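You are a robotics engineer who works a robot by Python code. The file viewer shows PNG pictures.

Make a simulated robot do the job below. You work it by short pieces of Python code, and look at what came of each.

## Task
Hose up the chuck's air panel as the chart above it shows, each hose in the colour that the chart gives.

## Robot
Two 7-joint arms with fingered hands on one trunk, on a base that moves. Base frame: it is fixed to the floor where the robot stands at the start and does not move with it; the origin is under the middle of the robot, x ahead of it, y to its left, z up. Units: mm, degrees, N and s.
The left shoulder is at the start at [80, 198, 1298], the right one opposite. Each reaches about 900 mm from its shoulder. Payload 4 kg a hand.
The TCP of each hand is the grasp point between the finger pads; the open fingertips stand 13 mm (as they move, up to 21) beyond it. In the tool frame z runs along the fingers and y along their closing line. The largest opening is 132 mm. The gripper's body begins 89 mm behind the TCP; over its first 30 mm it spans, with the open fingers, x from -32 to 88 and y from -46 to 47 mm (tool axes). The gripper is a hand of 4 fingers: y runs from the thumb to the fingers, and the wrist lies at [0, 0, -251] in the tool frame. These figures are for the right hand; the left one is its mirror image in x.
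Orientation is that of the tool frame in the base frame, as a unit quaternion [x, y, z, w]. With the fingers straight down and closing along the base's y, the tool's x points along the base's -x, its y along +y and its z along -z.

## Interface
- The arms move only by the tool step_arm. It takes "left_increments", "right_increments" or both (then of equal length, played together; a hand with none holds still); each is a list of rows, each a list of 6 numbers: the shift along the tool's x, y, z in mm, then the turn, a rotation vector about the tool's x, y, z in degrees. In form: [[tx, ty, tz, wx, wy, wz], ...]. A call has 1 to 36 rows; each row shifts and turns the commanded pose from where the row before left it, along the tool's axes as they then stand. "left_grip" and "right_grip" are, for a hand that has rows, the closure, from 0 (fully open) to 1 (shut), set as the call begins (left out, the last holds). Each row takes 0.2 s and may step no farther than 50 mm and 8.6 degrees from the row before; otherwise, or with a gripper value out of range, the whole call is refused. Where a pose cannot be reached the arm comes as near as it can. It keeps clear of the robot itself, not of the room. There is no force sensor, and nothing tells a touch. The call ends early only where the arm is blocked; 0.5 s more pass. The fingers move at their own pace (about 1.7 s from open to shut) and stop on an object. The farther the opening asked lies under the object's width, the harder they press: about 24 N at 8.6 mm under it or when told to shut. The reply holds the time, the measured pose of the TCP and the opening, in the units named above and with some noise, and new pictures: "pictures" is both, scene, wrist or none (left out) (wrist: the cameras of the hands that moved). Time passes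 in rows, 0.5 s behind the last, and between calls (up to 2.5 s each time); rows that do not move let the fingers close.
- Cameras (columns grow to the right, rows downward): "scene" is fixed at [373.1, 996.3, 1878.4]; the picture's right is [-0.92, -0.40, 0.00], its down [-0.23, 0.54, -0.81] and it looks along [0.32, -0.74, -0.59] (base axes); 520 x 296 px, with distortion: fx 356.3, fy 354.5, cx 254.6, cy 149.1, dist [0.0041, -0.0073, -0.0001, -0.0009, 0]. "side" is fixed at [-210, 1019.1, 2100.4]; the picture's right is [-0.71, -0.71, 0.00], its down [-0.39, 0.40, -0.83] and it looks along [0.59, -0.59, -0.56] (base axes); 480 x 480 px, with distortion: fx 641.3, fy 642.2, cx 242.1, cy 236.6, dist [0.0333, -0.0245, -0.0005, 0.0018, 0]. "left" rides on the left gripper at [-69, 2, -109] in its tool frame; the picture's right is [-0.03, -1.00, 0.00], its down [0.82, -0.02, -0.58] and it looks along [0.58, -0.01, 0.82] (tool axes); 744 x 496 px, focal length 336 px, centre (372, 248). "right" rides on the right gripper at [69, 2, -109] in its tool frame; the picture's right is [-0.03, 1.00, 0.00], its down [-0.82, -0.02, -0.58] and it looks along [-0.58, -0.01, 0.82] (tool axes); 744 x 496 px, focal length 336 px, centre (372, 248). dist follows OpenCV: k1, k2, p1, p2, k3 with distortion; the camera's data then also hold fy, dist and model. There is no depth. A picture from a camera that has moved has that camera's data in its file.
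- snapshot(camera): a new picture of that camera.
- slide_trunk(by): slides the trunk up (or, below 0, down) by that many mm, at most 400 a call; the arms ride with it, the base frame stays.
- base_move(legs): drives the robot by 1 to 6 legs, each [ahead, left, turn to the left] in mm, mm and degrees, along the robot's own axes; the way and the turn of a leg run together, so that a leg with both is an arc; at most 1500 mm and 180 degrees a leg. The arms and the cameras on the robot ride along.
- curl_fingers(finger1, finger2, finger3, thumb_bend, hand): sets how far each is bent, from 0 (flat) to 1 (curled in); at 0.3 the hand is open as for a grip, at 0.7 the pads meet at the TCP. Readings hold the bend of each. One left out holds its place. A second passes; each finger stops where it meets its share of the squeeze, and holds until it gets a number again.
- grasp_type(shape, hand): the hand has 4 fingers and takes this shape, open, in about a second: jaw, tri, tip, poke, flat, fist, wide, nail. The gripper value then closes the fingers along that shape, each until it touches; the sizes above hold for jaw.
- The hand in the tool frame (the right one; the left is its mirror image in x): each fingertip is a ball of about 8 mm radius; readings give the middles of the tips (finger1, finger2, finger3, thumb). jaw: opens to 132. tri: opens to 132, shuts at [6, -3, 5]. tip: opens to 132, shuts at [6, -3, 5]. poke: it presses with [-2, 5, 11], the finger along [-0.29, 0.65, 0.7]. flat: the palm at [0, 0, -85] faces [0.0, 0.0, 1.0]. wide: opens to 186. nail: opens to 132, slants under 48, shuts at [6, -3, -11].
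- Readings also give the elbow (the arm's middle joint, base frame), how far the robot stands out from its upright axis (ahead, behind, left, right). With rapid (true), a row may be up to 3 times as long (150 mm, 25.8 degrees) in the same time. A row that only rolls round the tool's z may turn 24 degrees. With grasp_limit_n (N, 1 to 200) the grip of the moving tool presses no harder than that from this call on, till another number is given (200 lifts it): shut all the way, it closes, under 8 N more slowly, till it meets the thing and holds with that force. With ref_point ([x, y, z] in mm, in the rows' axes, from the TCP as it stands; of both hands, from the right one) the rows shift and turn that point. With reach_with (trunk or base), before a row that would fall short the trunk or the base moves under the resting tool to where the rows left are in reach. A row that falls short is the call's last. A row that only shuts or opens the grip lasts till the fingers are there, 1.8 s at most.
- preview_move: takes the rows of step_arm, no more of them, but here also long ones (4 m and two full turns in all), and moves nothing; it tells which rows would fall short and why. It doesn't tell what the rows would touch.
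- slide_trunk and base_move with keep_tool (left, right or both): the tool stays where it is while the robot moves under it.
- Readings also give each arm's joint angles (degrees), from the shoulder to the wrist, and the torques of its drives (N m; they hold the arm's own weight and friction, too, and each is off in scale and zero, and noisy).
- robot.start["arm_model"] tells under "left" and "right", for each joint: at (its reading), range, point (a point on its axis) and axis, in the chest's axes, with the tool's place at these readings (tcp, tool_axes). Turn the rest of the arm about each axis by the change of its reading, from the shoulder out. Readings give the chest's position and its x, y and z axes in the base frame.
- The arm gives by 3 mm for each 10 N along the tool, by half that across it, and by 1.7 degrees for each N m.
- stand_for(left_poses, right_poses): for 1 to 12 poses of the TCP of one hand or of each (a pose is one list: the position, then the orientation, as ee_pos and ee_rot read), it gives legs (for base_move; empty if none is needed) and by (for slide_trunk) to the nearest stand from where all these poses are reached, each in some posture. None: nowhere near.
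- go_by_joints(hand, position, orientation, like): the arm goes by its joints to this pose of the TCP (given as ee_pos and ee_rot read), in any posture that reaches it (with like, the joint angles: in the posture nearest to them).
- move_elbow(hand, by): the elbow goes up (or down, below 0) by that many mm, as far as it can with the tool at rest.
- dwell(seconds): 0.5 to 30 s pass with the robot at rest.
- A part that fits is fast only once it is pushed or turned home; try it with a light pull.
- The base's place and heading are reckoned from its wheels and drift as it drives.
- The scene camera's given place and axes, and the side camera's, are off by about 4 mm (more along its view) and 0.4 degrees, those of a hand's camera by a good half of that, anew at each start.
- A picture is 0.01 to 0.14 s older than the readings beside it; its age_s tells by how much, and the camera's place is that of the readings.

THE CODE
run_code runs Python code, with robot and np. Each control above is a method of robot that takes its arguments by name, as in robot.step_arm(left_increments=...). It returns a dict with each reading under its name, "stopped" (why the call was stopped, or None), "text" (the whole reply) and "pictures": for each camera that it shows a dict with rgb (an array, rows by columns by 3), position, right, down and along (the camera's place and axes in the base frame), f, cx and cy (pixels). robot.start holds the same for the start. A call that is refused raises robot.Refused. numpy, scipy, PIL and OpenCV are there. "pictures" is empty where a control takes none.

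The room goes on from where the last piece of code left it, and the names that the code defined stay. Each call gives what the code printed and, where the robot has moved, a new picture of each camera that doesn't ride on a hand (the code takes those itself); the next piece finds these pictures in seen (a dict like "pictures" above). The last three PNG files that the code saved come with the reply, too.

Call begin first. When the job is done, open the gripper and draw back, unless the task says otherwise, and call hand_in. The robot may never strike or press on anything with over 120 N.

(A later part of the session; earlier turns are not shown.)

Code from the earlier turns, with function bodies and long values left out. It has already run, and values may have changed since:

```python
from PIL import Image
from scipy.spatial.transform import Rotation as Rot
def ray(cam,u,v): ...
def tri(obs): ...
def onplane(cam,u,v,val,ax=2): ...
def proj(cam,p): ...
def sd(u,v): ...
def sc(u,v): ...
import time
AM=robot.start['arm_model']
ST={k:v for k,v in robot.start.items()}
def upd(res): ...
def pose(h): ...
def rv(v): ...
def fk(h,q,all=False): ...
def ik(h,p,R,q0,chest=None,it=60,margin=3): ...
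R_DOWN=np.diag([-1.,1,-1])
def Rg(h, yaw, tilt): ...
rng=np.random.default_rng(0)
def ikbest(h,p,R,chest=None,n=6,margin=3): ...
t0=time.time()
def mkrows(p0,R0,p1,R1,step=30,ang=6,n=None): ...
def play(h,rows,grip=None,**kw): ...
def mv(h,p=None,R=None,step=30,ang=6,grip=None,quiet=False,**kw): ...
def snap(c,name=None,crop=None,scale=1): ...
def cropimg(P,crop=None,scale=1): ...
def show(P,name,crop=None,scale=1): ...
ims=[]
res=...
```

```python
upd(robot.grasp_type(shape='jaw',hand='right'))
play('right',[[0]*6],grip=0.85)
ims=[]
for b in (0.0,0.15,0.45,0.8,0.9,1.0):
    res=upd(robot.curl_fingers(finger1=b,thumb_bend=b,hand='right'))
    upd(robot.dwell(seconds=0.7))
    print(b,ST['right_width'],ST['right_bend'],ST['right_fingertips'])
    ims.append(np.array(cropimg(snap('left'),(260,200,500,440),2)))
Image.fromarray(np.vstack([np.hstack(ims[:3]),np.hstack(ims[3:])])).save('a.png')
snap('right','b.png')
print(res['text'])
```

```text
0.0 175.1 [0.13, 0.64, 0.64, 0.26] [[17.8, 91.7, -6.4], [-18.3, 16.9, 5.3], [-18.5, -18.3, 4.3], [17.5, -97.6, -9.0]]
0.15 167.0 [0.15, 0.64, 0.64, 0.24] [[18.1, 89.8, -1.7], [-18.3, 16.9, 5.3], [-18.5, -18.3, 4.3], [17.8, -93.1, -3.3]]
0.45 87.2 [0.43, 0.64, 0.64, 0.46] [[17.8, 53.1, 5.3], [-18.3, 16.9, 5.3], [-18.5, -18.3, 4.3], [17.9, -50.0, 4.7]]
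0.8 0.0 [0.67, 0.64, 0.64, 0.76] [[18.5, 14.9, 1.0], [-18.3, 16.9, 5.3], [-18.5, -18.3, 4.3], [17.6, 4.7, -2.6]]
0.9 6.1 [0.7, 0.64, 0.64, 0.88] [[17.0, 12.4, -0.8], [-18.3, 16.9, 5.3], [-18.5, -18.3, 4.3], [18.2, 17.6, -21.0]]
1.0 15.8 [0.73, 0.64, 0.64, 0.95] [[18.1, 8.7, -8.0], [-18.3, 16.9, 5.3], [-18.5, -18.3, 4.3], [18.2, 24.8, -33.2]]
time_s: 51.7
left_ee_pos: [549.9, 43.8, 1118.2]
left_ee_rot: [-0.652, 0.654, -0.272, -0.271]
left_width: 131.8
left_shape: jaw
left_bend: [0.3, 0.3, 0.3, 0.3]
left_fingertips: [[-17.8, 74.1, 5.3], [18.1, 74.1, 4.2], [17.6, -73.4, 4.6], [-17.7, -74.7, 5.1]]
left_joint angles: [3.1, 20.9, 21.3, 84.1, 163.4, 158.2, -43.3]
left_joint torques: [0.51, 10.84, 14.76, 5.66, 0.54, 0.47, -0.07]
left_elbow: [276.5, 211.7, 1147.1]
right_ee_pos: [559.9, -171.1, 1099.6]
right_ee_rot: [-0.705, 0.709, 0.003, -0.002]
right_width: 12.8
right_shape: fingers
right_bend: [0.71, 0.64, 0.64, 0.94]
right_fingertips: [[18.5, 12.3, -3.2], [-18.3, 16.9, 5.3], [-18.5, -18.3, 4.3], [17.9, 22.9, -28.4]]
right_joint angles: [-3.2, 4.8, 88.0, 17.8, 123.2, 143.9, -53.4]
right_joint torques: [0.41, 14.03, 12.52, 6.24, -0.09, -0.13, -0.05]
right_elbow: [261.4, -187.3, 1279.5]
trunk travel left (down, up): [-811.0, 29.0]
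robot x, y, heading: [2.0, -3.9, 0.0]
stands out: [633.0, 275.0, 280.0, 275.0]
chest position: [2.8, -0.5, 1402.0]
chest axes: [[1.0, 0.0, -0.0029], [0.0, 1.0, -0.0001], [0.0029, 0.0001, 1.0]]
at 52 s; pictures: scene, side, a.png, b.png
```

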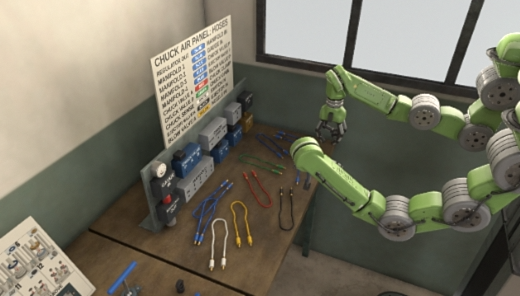

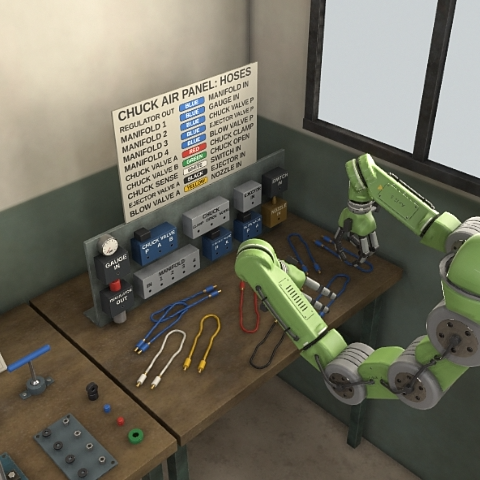

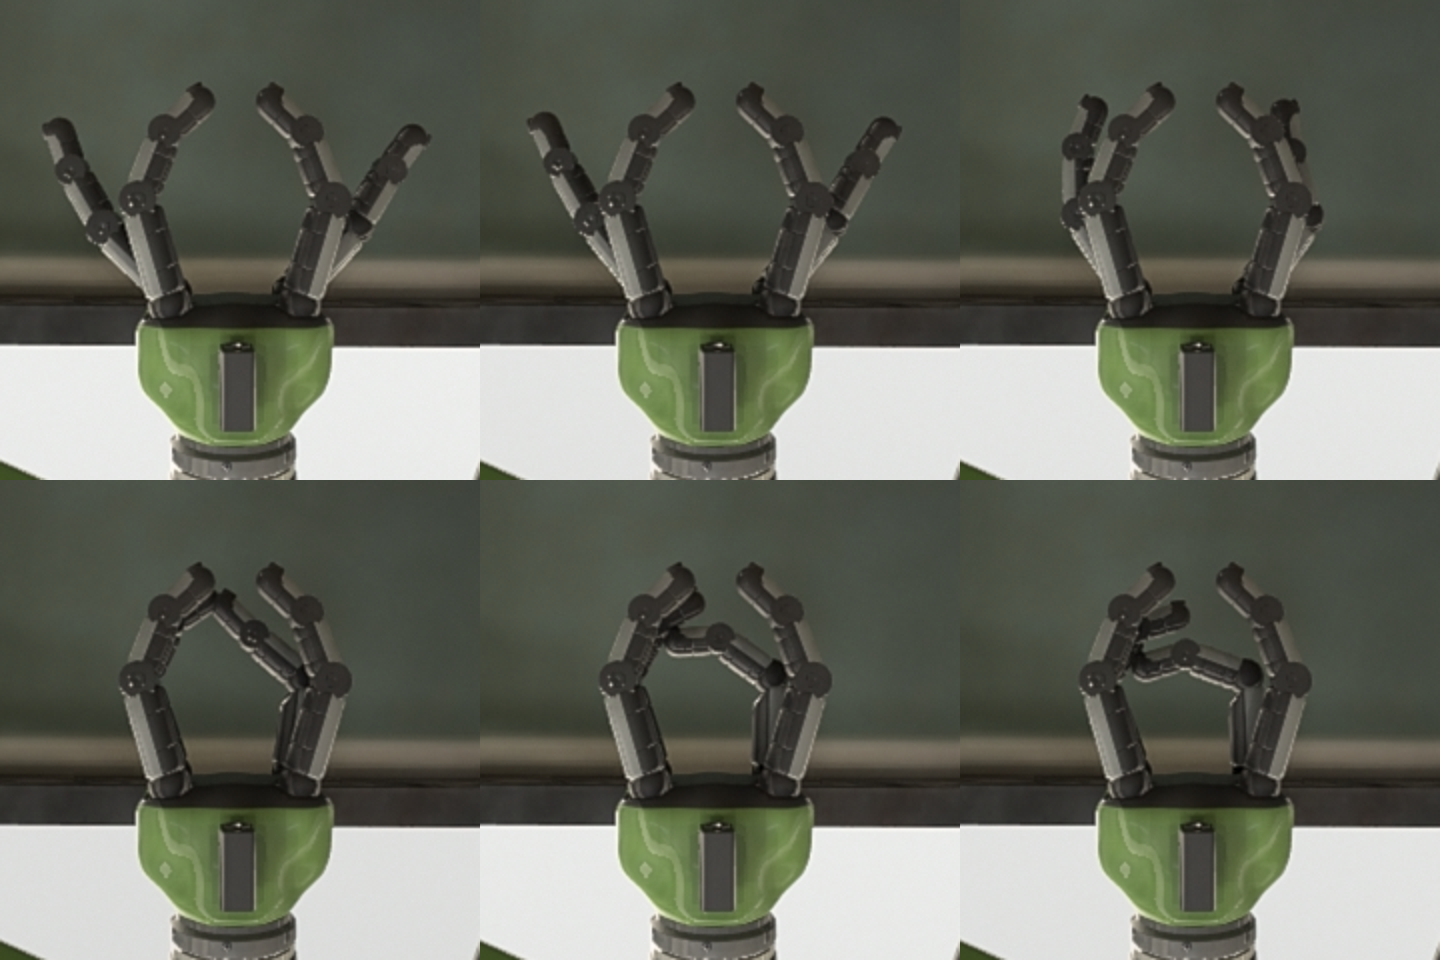

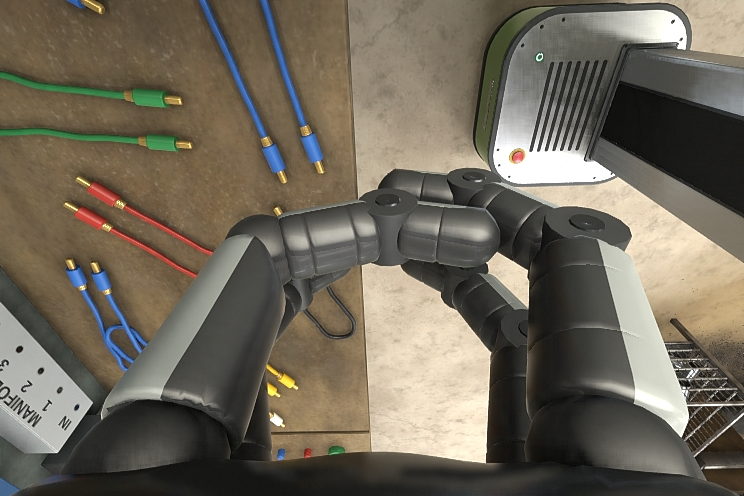

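```python
upd(robot.grasp_type(shape='jaw',hand='right'))
mv('right',[560,-230,1130],Rg('right',0,10))
mv('left',[560,200,1130],Rg('left',0,10))
res=upd(robot.base_move(legs=[[220,0,0]])); print(res['text'])
L=snap('left','l.png'); Rr=snap('right','r.png')
```

```text
right at [ 559.6 -229.3 1128. ] err [-0.4  0.7 -2. ] [-0.01 -0.1   0.11] w 131.5 q [  4.  -3.  79.  49. 116. 153.  21.]
left at [ 559.5  201.3 1129.5] err [-0.5  1.3 -0.5] [-0.13  0.13  0.22] w 131.8 q [  1.   0.  71.  58. 105. 165.  15.]
time_s: 63.2
left_ee_pos: [788.0, 203.3, 1127.9]
left_ee_rot: [0.996, 0.002, 0.086, 0.0]
left_width: 131.8
left_shape: jaw
left_bend: [0.3, 0.3, 0.3, 0.3]
left_fingertips: [[-17.8, 74.1, 5.3], [18.1, 74.1, 4.2], [17.6, -73.4, 4.6], [-17.7, -74.7, 5.1]]
left_joint angles: [0.5, 0.3, 70.5, 57.7, 105.0, 164.9, 14.5]
left_joint torques: [0.34, 9.43, 16.77, 6.03, -0.04, 0.17, -0.15]
left_elbow: [477.4, 197.5, 1218.5]
right_ee_pos: [788.5, -227.5, 1127.6]
right_ee_rot: [-0.004, 0.996, -0.001, 0.088]
right_width: 131.5
right_shape: jaw
right_bend: [0.3, 0.3, 0.3, 0.3]
right_fingertips: [[18.4, 74.5, 5.2], [-17.4, 74.4, 4.8], [-18.2, -74.3, 4.4], [18.3, -74.3, 6.2]]
right_joint angles: [4.2, -2.9, 79.1, 48.8, 116.2, 153.3, 21.2]
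right_joint torques: [0.58, 12.46, 12.19, 6.06, -0.24, -0.12, 0.02]
right_elbow: [472.4, -206.9, 1235.0]
trunk travel left (down, up): [-816.0, 24.0]
robot x, y, heading: [225.2, 0.7, -0.1]
stands out: [590.0, 275.0, 284.0, 313.0]
chest position: [233.1, 0.9, 1406.9]
chest axes: [[1.0, 0.0015, -0.004], [-0.0015, 1.0, 0.0001], [0.004, -0.0001, 1.0]]
at 63 s; pictures: scene, side, l.png, r.png
```

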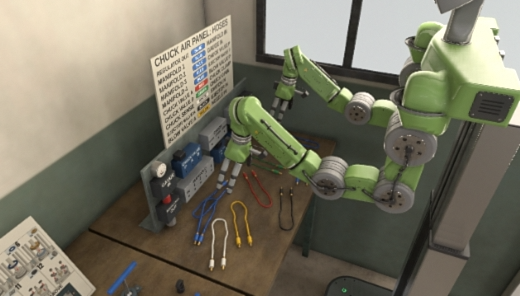

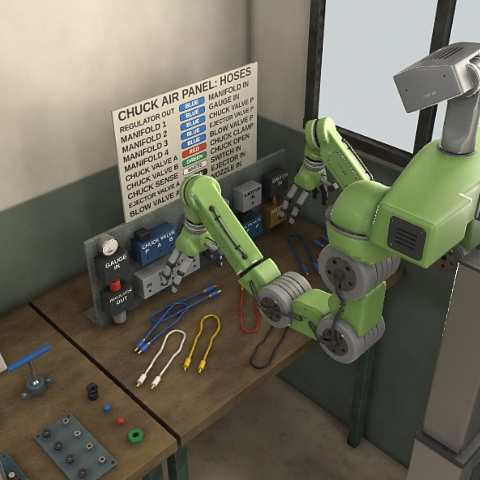

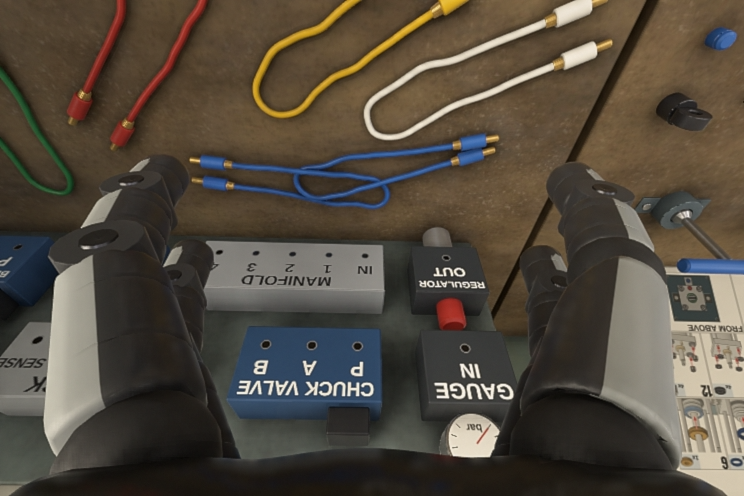

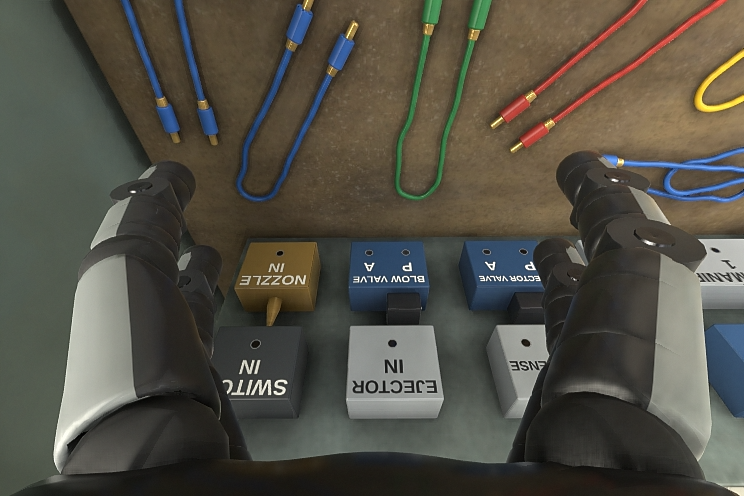

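```python
def flip(P):
    Q=dict(P); Q['rgb']=np.ascontiguousarray(P['rgb'][::-1,::-1]); Q['right']=-np.array(P['right']); Q['down']=-np.array(P['down']); Q['cx']=371.5; Q['cy']=247.5
    return Q
def hs(h):
    res=robot.snapshot(camera=h); P=flip(res['pictures'][h]); P['hand']=h; P['ee']=pose(h); P['q']=list(ST[h+'_joint angles']); return P
print(onplane(Rr,75,10,868),onplane(Rr,150,150,868))
SURV=[]
mv('left',[720,330,1130],Rg('left',0,20))
for y,z,yaw,t in [(-300,1010,0,25),(-300,1090,0,35),(-200,1090,-20,25),(-200,1000,20,35),(-120,1010,0,20),(-80,1100,0,30),(0,1010,-15,25),(60,1060,15,35)]:
    mv('right',[885,y,z],Rg('right',yaw,t)); upd(robot.dwell(seconds=0.5)); SURV.append(hs('right'))
def grid(ims,nc):
    ims=[np.array(i) for i in ims]
    while len(ims)%nc: ims.append(np.zeros_like(ims[0]))
    return Image.fromarray(np.vstack([np.hstack(ims[i:i+nc]) for i in range(0,len(ims),nc)]))
grid([p['rgb'] for p in SURV],2).save('a.png')
```

```text
[ 759.99 -486.73  868.  ] [ 895.02 -486.53  868.  ]
left at [ 718.4  329.3 1132.2] err [-1.6 -0.7  2.2] [ 0.02 -0.39 -0.11] w 131.8 q [ 22. -22.  76.  77. 129. 146.  13.]
right at [ 886.8 -301.2 1007.4] err [ 1.8 -1.2 -2.6] [0.06 0.18 0.25] w 131.5 q [ 13.  12.  37.  61. 153. 102.  46.]
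right at [ 883.9 -300.6 1091.6] err [-1.1 -0.6  1.6] [ 0.03  0.2  -0.47] w 131.5 q [ 14.   5.  44.  73. 154. 106.  45.]
right at [ 886.3 -199.4 1091.9] err [1.3 0.6 1.9] [-0.21 -0.19  0.02] w 131.5 q [ -4.  12.  45.  64. 129. 120.  70.]
right at [ 883.7 -199.5 1001.5] err [-1.3  0.5  1.5] [-0.59  0.64 -0.1 ] w 131.5 q [  7.   8.  28.  79. 164. 100.  35.]
right at [ 887.1 -120.5 1005.6] err [ 2.1 -0.5 -4.4] [ 0.64 -0.87  0.35] w 131.5 q [ -8.  18.  29.  68. 140. 115.  60.]
right at [ 884.5  -78.4 1103.4] err [-0.5  1.6  3.4] [ 0.28 -0.02 -0.16] w 131.5 q [-14.  15.  37.  75. 132. 120.  61.]
right at [ 884.9    2.3 1008.6] err [-0.1  2.3 -1.4] [-0.23 -0.15 -0.  ] w 131.5 q [-26.  25.  23.  60. 129. 108.  93.]
right at [ 883.1   58.4 1061.5] err [-1.9 -1.6  1.5] [ 0.01 -0.11  0.3 ] w 131.5 q [-26.  17.  29.  70. 144.  98.  70.]
at 83 s; pictures: scene, side, a.png
```

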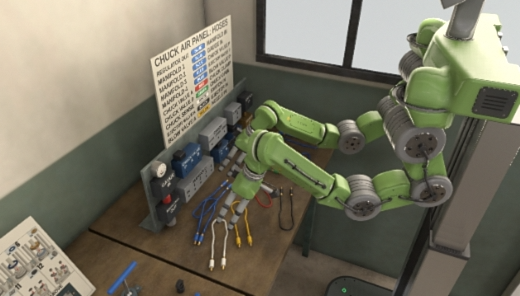

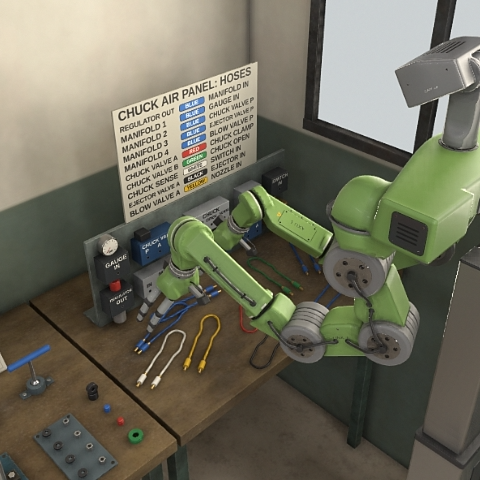

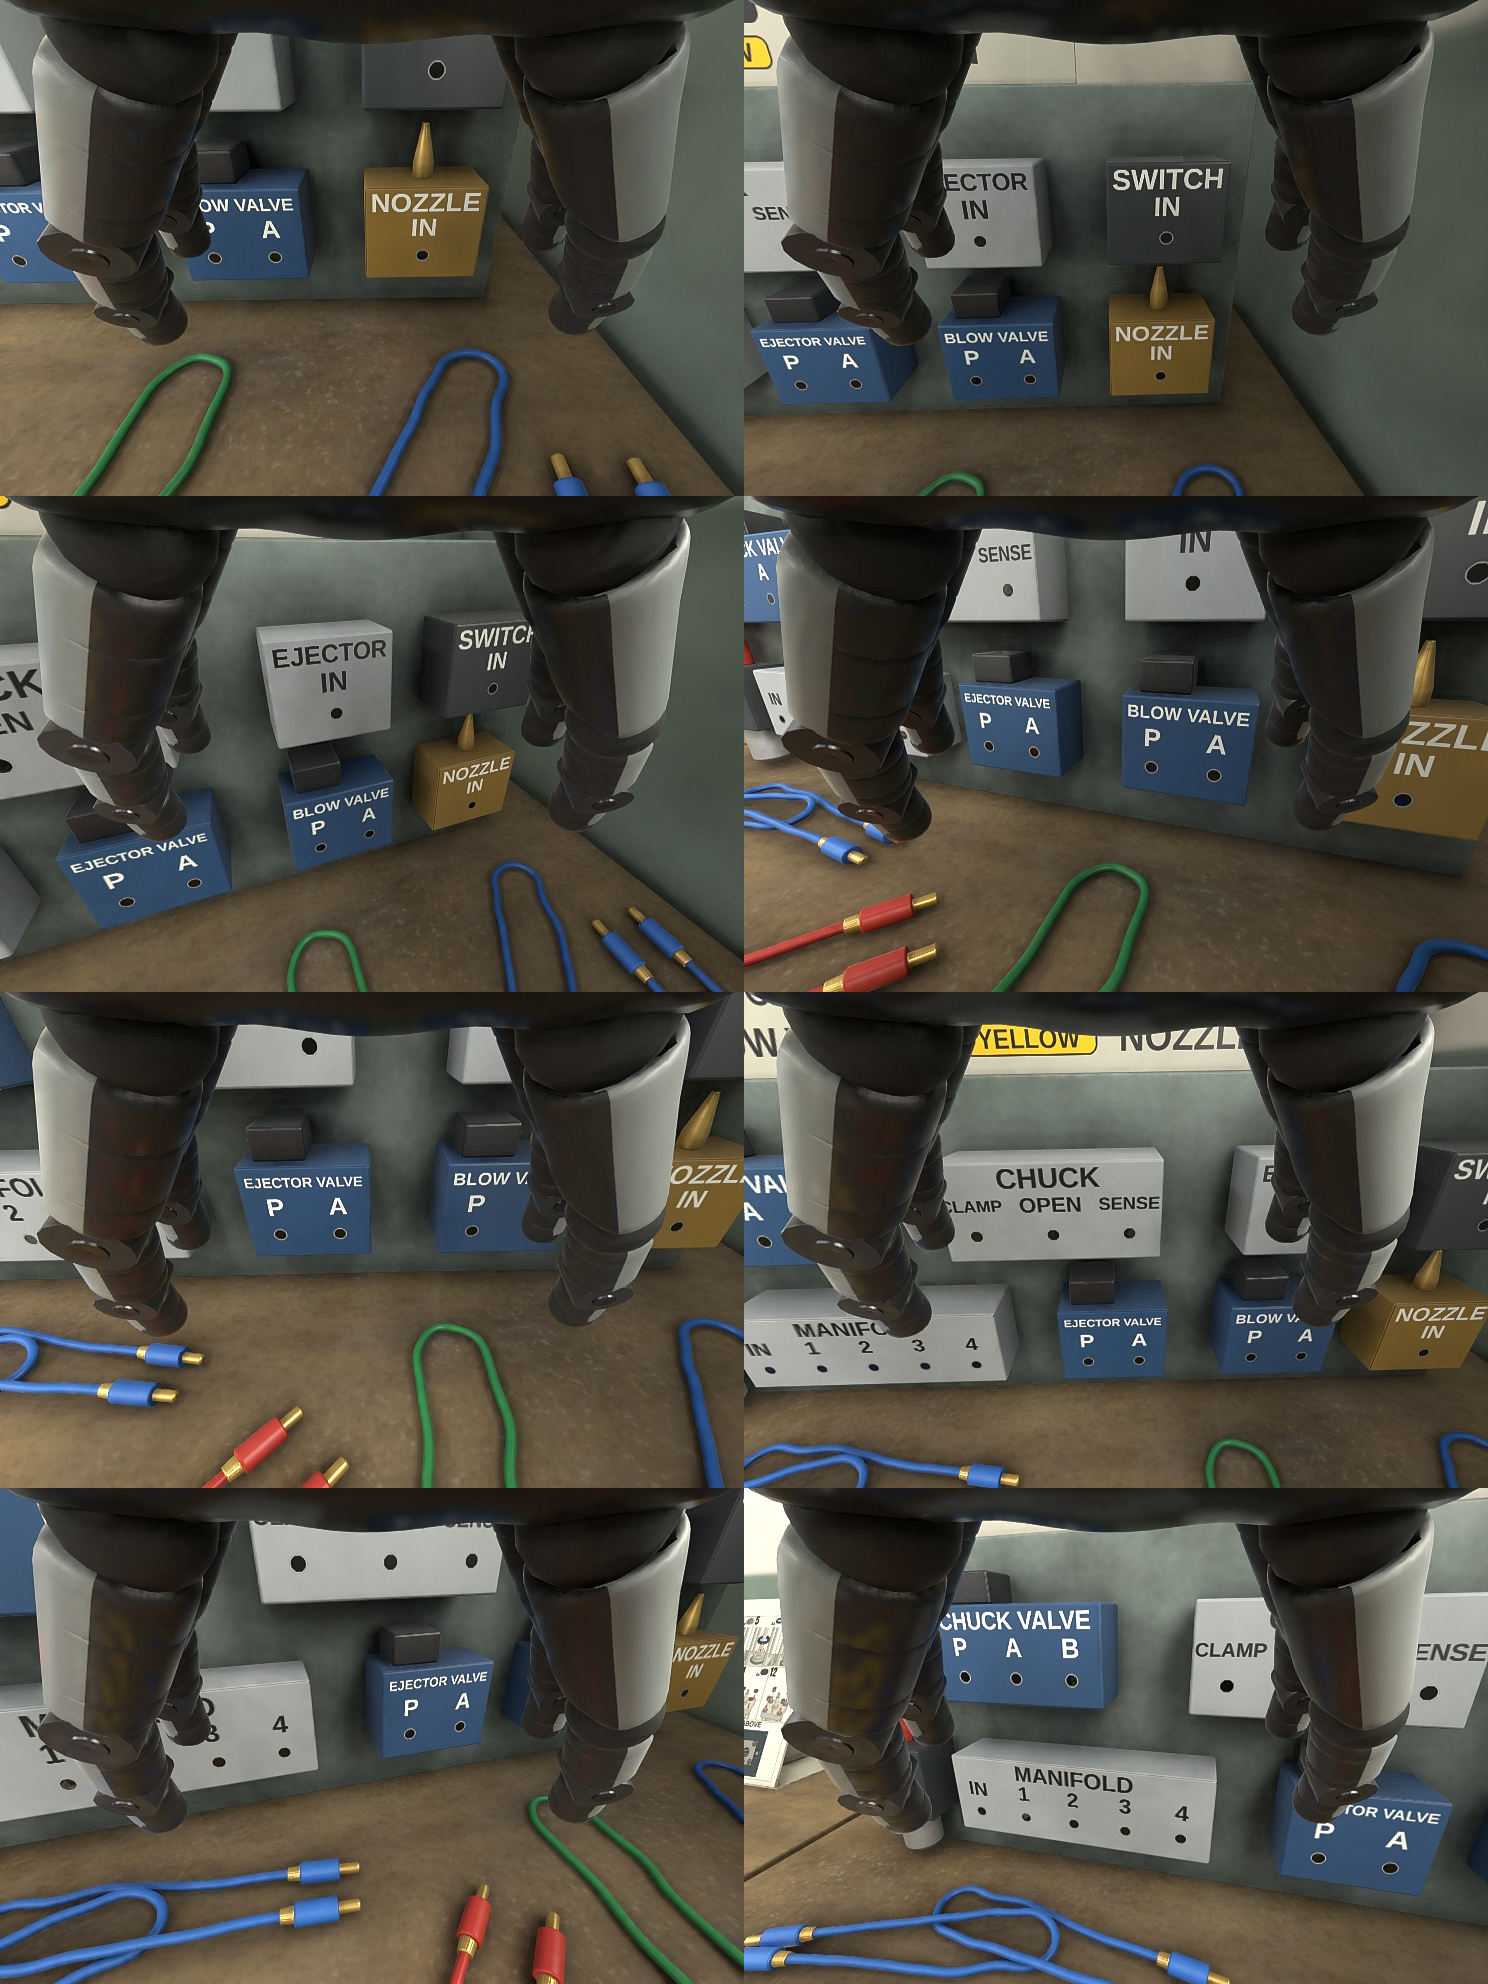

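```python
mv('right',[760,-150,1250],Rg('right',10,65)); CH=hs('right'); show(CH,'b.png')
mv('right',[700,-300,1130],Rg('right',0,20))
for y,z,yaw,t in [(270,1010,0,25),(240,1090,0,35),(200,1000,20,30),(150,1090,-20,25),(100,1010,0,20),(20,1080,-15,35)]:
    mv('left',[885,y,z],Rg('left',yaw,t)); upd(robot.dwell(seconds=0.5)); SURV.append(hs('left'))
grid([p['rgb'] for p in SURV[8:]],2).save('a.png')
```

```text
right at [ 759.6 -150.6 1248.3] err [-0.4 -0.6 -1.7] [0.23 0.19 0.08] w 131.5 q [ -1. -22.  44. 126. 158. 100.  55.]
right at [ 701.2 -298.6 1131.6] err [1.2 1.4 1.6] [-0.23  0.08 -0.04] w 131.5 q [ 18. -27.  76.  84. 124. 151.  12.]
left at [ 885.   269.2 1008.8] err [ 0.  -0.8 -1.2] [-0.2   0.04 -0.16] w 131.8 q [  8.   8.  43.  59. 152. 102.  50.]
left at [ 883.5  238.1 1090.8] err [-1.5 -1.9  0.8] [ 0.36  0.09 -0.01] w 131.8 q [  5.   0.  50.  71. 150. 104.  53.]
left at [887.2 199.3 999.8] err [ 2.2 -0.7 -0.2] [-0.09 -0.29  0.12] w 131.8 q [ -5.   5.  39.  64. 138.  97.  85.]
left at [ 885.4  150.2 1091.2] err [0.4 0.2 1.2] [ 0.11 -0.13 -0.26] w 131.8 q [ -1.   9.  51.  58. 149. 116.  35.]
left at [ 885.    98.2 1009.6] err [ 0.  -1.8 -0.4] [0.07 0.55 0.25] w 131.8 q [-11.  15.  40.  54. 142. 107.  67.]
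left at [ 884.2   21.1 1079.3] err [-0.8  1.1 -0.7] [ 0.15 -0.36  0.24] w 131.8 q [-18.   6.  44.  67. 148.  99.  62.]
at 99 s; pictures: scene, side, b.png, a.png
```

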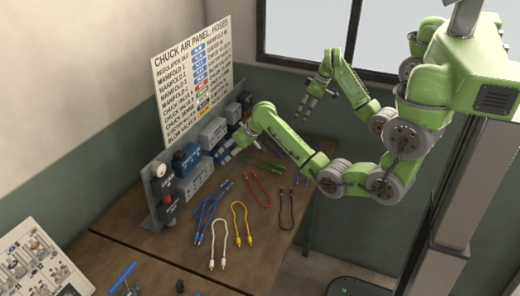

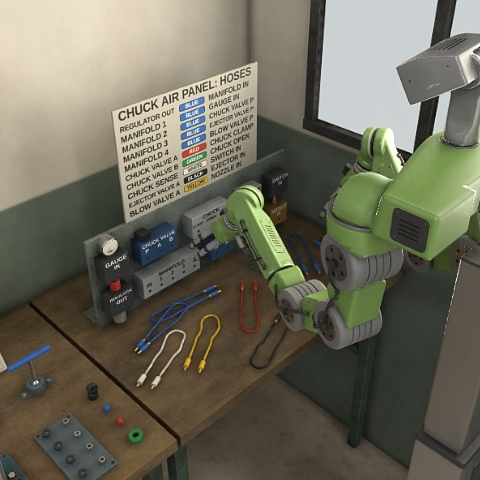

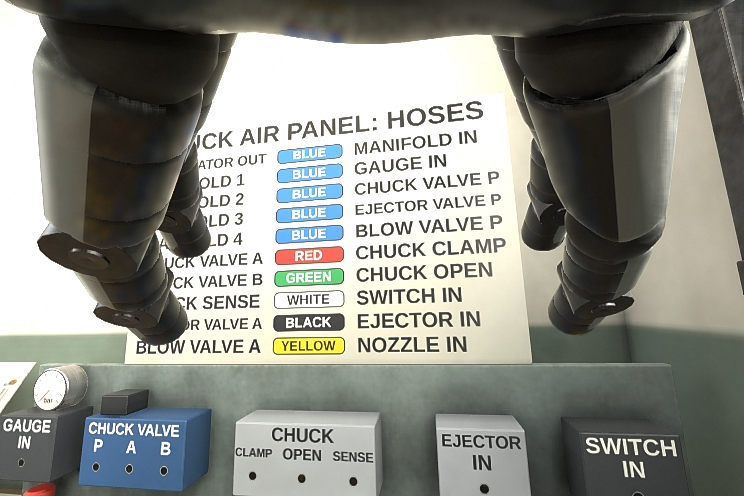

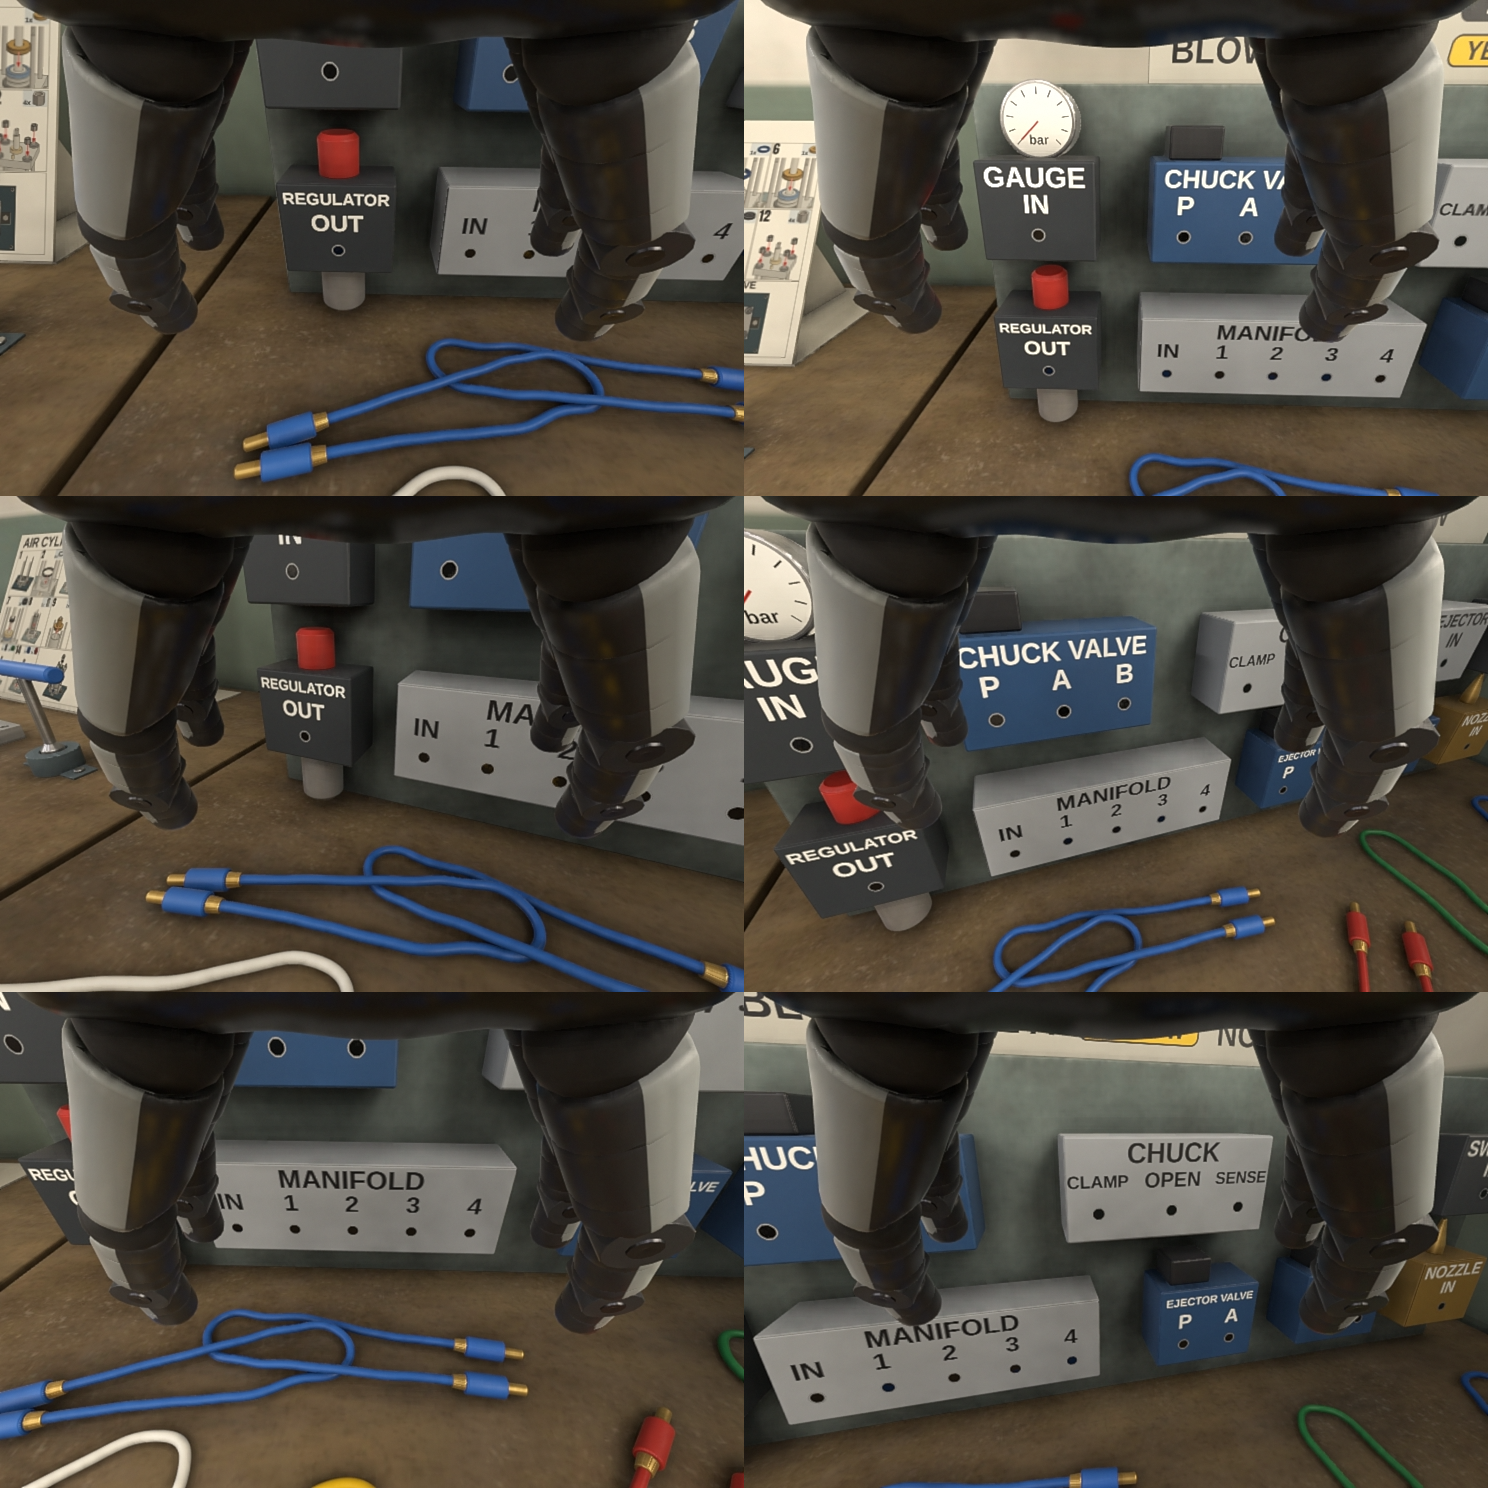

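```python
from scipy.optimize import least_squares
from scipy.ndimage import map_coordinates
raw={0:dict(SW=(436,70),NZ=(422,255),BA=(275,257),BP=(215,258),EA=(19,261)),
1:dict(SW=(1166,238),EJ=(980,241),NZ=(1160,376),BA=(1030,379),BP=(976,381),EA=(855,384),EP=(801,385)),
2:dict(EJ=(336,713),SW=(492,688),NZ=(472,805),BA=(369,833),BP=(320,847),EA=(194,883),EP=(126,902)),
3:dict(SE=(1008,590),EJ=(1193,583),EP=(989,746),EA=(1034,752),BP=(1151,767),BA=(1214,775),NZ=(1402,800),CA=(770,598),MI=(782,719)),
4:dict(SE=(309,1046),EP=(280,1234),EA=(340,1233),BP=(472,1231),NZ=(677,1226)),
5:dict(CL=(977,1237),OP=(1053,1235),SE=(1129,1233),CA=(764,1241),MI=(770,1370),M1=(822,1368),M2=(874,1367),M3=(925,1366),M4=(976,1364),EP=(1088,1361),EA=(1139,1360),BP=(1251,1357),BA=(1301,1356),NZ=(1423,1352)),
6:dict(CL=(298,1563),OP=(390,1562),SE=(471,1560),M1=(68,1784),M3=(219,1762),M4=(284,1752),EP=(409,1734),EA=(460,1726),NZ=(684,1693)),
7:dict(CP=(965,1677),CA=(1016,1679),CB=(1071,1681),CL=(1227,1686),SE=(1429,1693),MI=(982,1811),M1=(1026,1817),M2=(1074,1824),M3=(1125,1831),M4=(1180,1839),EP=(1318,1858),EA=(1390,1868)),
8:dict(GA=(330,71),RG=(338,250),MI=(470,253),M4=(708,258)),
9:dict(GA=(1038,235),CP=(1183,237),CA=(1245,238),CL=(1460,240),RG=(1048,370),MI=(1166,373),M1=(1219,375),M2=(1272,376),M3=(1326,377),M4=(1380,378)),
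10:dict(GA=(292,571),CP=(449,570),RG=(304,736),MI=(424,758),M1=(487,769)),
11:dict(GA=(801,745),CP=(997,720),CA=(1063,711),CB=(1124,704),CL=(1247,688),EJ=(1443,663),RG=(876,886),MI=(1015,854),M1=(1067,841),M2=(1116,829),M3=(1161,819),M4=(1202,809),EP=(1283,790),NZ=(1466,746)),
12:dict(GA=(13,1044),CA=(277,1046),CB=(357,1048),MI=(237,1227),M1=(295,1229),M2=(352,1230),M3=(411,1231),M4=(469,1233)),
13:dict(CP=(767,1232),CL=(1099,1214),OP=(1171,1210),SE=(1237,1206),MI=(817,1398),M1=(888,1387),M2=(954,1377),M3=(1015,1368),M4=(1072,1360),EP=(1183,1344),EA=(1229,1337),NZ=(1441,1306))}
OBS=[(i,k,u%744,v%496) for i,d in raw.items() for k,(u,v) in d.items()]
PORT={k:tri([(SURV[i],u,v) for i,kk,u,v in OBS if kk==k])[0] for k in set(o[1] for o in OBS)}
def gray(P): return P['rgb'].astype(float).mean(2)
def refine_hole(P,p,uv,rad=4.2,srch=2.5):
    # maximise the dark-inside / bright-rim contrast round the projected circle
    g=gray(P); a=np.linspace(0,2*np.pi,32,endpoint=False); c=proj(P,p)
    circ=np.array([proj(P,p+np.array([0,np.cos(t),np.sin(t)])*rad)-c for t in a])
    best=None
    for st,rg_ in ((0.5,srch),(0.1,0.5)):
        o=np.array(uv,float) if best is None else best
        d=np.arange(-rg_,rg_+1e-6,st); U,V=np.meshgrid(o[0]+d,o[1]+d); U=U.ravel();V=V.ravel()
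        f=lambda s: map_coordinates(g,[V[:,None]+s*circ[:,1],U[:,None]+s*circ[:,0]],order=3,mode='nearest',prefilter=False)
        sc_=(f(1.12)-f(0.82)).mean(1); j=sc_.argmax(); best=np.array([U[j],V[j]])
    return best,sc_[j]
OB2=[]
for i,k,u,v in OBS:
    b,s=refine_hole(SURV[i],PORT[k],(u,v)); OB2.append((i,k,b[0],b[1],s))
print(np.std([[a[2]-b[2],a[3]-b[3]] for a,b in zip(OBS,OB2)],0))
CAL={'left':np.zeros(7),'right':np.zeros(7)}
def cal(P,c=None):
    c=CAL[P['hand']] if c is None else c
    A=np.array([P['right'],P['down'],P['along']]).T
    U_,_,V_=np.linalg.svd(A); A=U_@V_
    Q=dict(P); Q['position']=P['position']+A@c[:3]; B=A@rv(c[3:6]); Q['right'],Q['down'],Q['along']=B.T; Q['f']=P['f']+c[6]
    return Q
keys=sorted(PORT)
def resid(x):
    cs={'left':x[:7],'right':x[7:14]}; pts=x[14:].reshape(-1,3); cams=[cal(P,cs[P['hand']]) for P in SURV]
    r=[proj(cams[i],pts[keys.index(k)])-[u,v] for i,k,u,v,s in OB2]
    return np.r_[np.ravel(r),x[:14]/np.array([3,3,3,.4,.4,.4,.3]*2)*0.5]
x0=np.r_[np.zeros(14),np.ravel([PORT[k] for k in keys])]
print('rms0',np.sqrt(np.mean(resid(x0)**2)))
sol=least_squares(resid,x0,loss='soft_l1'); print('rms',np.sqrt(np.mean(sol.fun**2)),sol.x[:7],sol.x[7:14])
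for k,p in sorted(zip(keys,sol.x[14:].reshape(-1,3)),key=lambda t:(t[1][2]>1000,-t[1][1])): print(k,p)
rr=sol.fun[:-14].reshape(-1,2)
for i in range(14): m=[j for j,o in enumerate(OB2) if o[0]==i]; print(i,rr[m].mean(0),rr[m].std(0))
```

```text
[0.33 0.34]
rms0 3.425840861545493
rms 3.7979484196783746 [-2.19 -1.38 -1.21 -0.15  0.32  0.34  0.08] [ 1.07 -1.1  -0.42  0.04  0.39  0.01  0.02]
RG [987.76 295.25 955.16]
MI [984.25 200.12 956.73]
M1 [983.17 158.13 957.29]
M2 [983.32 116.57 956.83]
M3 [982.86  74.77 956.91]
M4 [982.68  32.84 956.65]
EP [982.11 -59.37 956.63]
EA [ 981.33 -101.25  956.97]
BP [ 980.87 -194.57  956.77]
BA [ 980.26 -236.59  956.49]
NZ [ 979.13 -339.37  956.59]
GA [ 987.15  295.35 1070.69]
CP [ 984.33  195.09 1071.38]
CA [ 983.83  153.51 1071.21]
CB [ 983.37  111.73 1071.39]
CL [ 982.43   10.87 1071.51]
OP [ 981.67  -41.04 1071.48]
SE [ 981.69  -93.27 1071.51]
EJ [ 980.45 -214.41 1071.47]
SW [ 979.2  -339.93 1071.87]
0 [11.46 -0.12] [23.99  0.3 ]
1 [0.34 1.5 ] [0.29 0.35]
2 [-1.6   0.54] [0.84 0.43]
3 [ 0.54 -0.72] [0.67 0.43]
4 [0.16 1.79] [0.25 0.59]
5 [-0.25 -1.41] [0.3  0.23]
6 [0.17 0.52] [0.21 0.4 ]
7 [ 0.1  -0.06] [0.18 0.3 ]
8 [ 0.4  -0.12] [0.24 0.05]
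9 [-0.07  0.81] [0.33 0.23]
10 [-2.27 -0.33] [0.5  0.47]
11 [-0.08 -0.21] [0.29 0.35]
12 [ 0.12 -0.07] [0.26 0.35]
13 [ 0.29 -0.12] [0.21 0.29]
at 99 s; pictures: none, as the robot has not moved
```

```python
OB2=[(i,'EP' if (i==0 and k=='EA') else k,u,v,s) for i,k,u,v,s in OB2]
N=len(SURV)
def resid(x):
    cs={'left':x[:7],'right':x[7:14]}; pts=x[14:74].reshape(-1,3); pp=x[74:].reshape(-1,6)
    cams=[cal(P,cs[P['hand']]+np.r_[pp[j],0]) for j,P in enumerate(SURV)]
    r=[(proj(cams[i],pts[keys.index(k)])-[u,v])/0.2 for i,k,u,v,s in OB2]
    return np.r_[np.ravel(r),x[:14]/np.array([2.5,2.5,2.5,.3,.3,.3,1]*2),(pp/np.array([.6,.6,.6,.2,.2,.2])).ravel()]
x0=np.r_[sol.x,np.zeros(6*N)]
sol2=least_squares(resid,x0,loss='soft_l1',max_nfev=40); n=2*len(OB2)
print('rms px',0.2*np.sqrt(np.mean(sol2.fun[:n]**2)),sol2.x[:7],sol2.x[7:14])
print(sol2.x[74:].reshape(-1,6))
CAL={'left':sol2.x[:7].copy(),'right':sol2.x[7:14].copy()}
PORT={k:p.copy() for k,p in zip(keys,sol2.x[14:74].reshape(-1,3))}
for k,p in sorted(PORT.items(),key=lambda t:(t[1][2]>1000,-t[1][1])): print(k,p)
PP=np.array(list(PORT.values())); A_=np.c_[np.ones(20),PP[:,1],PP[:,2]-1000]; cf=np.linalg.lstsq(A_,PP[:,0],rcond=None)[0]; print(cf, np.degrees(cf[1:]))
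P=SURV[3]; ims=[]
for i,k in [(3,'EJ'),(0,'SW'),(12,'CA'),(8,'GA')]:
    u,v=[(o[2],o[3]) for o in OB2 if o[0]==i and o[1]==k][0]
    ims.append(cropimg(SURV[i],(u-20,v-20,u+20,v+20),8).resize((320,320)))
grid(ims,4).save('a.png')
```

```text
rms px 0.07299880789267957 [-2.19  0.11 -1.47 -0.05  0.13  0.31  0.04] [ 0.39  0.13  0.39  0.01  0.43 -0.02 -0.32]
[[-0.18 -0.05  0.07  0.02 -0.04 -0.08]
 [-0.11  0.84  0.16 -0.08  0.08  0.05]
 [-0.73 -0.08 -0.92 -0.04 -0.04  0.01]
 [ 0.63 -0.42 -0.57  0.06  0.01 -0.05]
 [-0.13  0.44  0.42 -0.13  0.11 -0.  ]
 [ 0.05 -0.91  0.07  0.1  -0.    0.01]
 [ 0.11  0.16  0.45  0.01  0.04  0.07]
 [ 0.34 -0.02 -0.06  0.05 -0.02 -0.02]
 [ 0.13 -0.06 -0.13  0.02  0.    0.05]
 [-0.19  0.22 -0.61 -0.08 -0.03 -0.03]
 [-1.52 -0.2   0.28  0.02 -0.09 -0.02]
 [-0.16  0.    0.14  0.02  0.07  0.04]
 [ 0.36  0.16 -0.23  0.    0.03  0.06]
 [ 0.45 -0.11  0.35 -0.01  0.07 -0.  ]]
RG [985.42 295.8  955.24]
MI [984.64 200.93 955.19]
M1 [984.21 158.99 955.22]
M2 [983.83 117.01 955.16]
M3 [983.35  75.03 955.23]
M4 [982.94  33.02 955.19]
EP [982.08 -59.01 955.18]
EA [ 981.6  -101.06  955.2 ]
BP [ 980.58 -194.07  955.27]
BA [ 980.14 -236.05  955.24]
NZ [ 979.15 -339.09  955.25]
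GA [ 985.63  295.94 1070.1 ]
CP [ 984.72  196.   1070.09]
CA [ 984.16  154.06 1070.17]
CB [ 983.63  112.03 1070.35]
CL [ 982.82   11.07 1070.16]
OP [ 982.36  -40.94 1070.15]
SE [ 981.82  -92.99 1070.2 ]
EJ [ 980.57 -214.07 1070.23]
SW [ 979.29 -339.04 1070.28]
[982.62   0.01   0.  ] [0.57 0.05]
at 99 s; pictures: a.png
```

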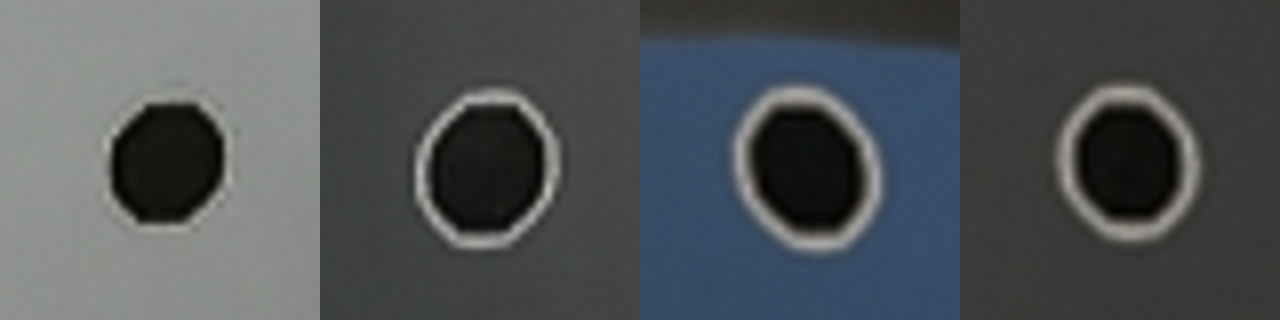

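```python
HS=[]
for p,yaw,t in [([760,130,1000],0,5),([700,330,1030],0,10),([720,230,1000],0,10)]:
    mv('left',p,Rg('left',yaw,t)); upd(robot.dwell(seconds=0.5)); HS.append(hs('left'))
mv('left',[720,330,1130],Rg('left',0,20))
for p,yaw,t in [([700,-350,1030],0,5),([680,-170,1030],0,5),([700,0,1030],0,5)]:
    mv('right',p,Rg('right',yaw,t)); upd(robot.dwell(seconds=0.5)); HS.append(hs('right'))
grid([p['rgb'] for p in HS],2).save('a.png')
```

```text
left at [ 761.8  132.  1001. ] err [1.8 2.  1. ] [-0.1   0.19 -0.35] w 131.8 q [ -9.  -5.  56.  60. 129. 135.  48.]
left at [ 698.7  330.3 1028.1] err [-1.3  0.3 -1.9] [-0.13 -0.33  0.22] w 131.8 q [ 21. -22.  67.  72. 133. 135.  20.]
left at [721.9 226.7 998.9] err [ 1.9 -3.3 -1.1] [ 0.25  0.13 -0.21] w 131.8 q [  4. -20.  59.  75. 133. 132.  38.]
left at [ 717.5  332.5 1132.3] err [-2.5  2.5  2.3] [-0.34  0.19 -0.06] w 131.8 q [ 23. -22.  77.  76. 130. 146.  14.]
right at [ 701.1 -348.1 1031.5] err [1.1 1.9 1.5] [ 0.22 -0.39  0.24] w 131.5 q [ 23. -14.  64.  67. 124. 146.  10.]
right at [ 679.4 -170.6 1029.4] err [-0.6 -0.6 -0.6] [-0.44  0.19 -0.48] w 131.5 q [ -4. -25.  65.  78. 118. 150.  33.]
right at [ 702.8   -2.  1030.3] err [ 2.8 -2.   0.3] [ 0.   -0.04  0.  ] w 131.5 q [-27.  -5.  52.  71. 116. 150.  55.]
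at 116 s; pictures: scene, side, a.png
```

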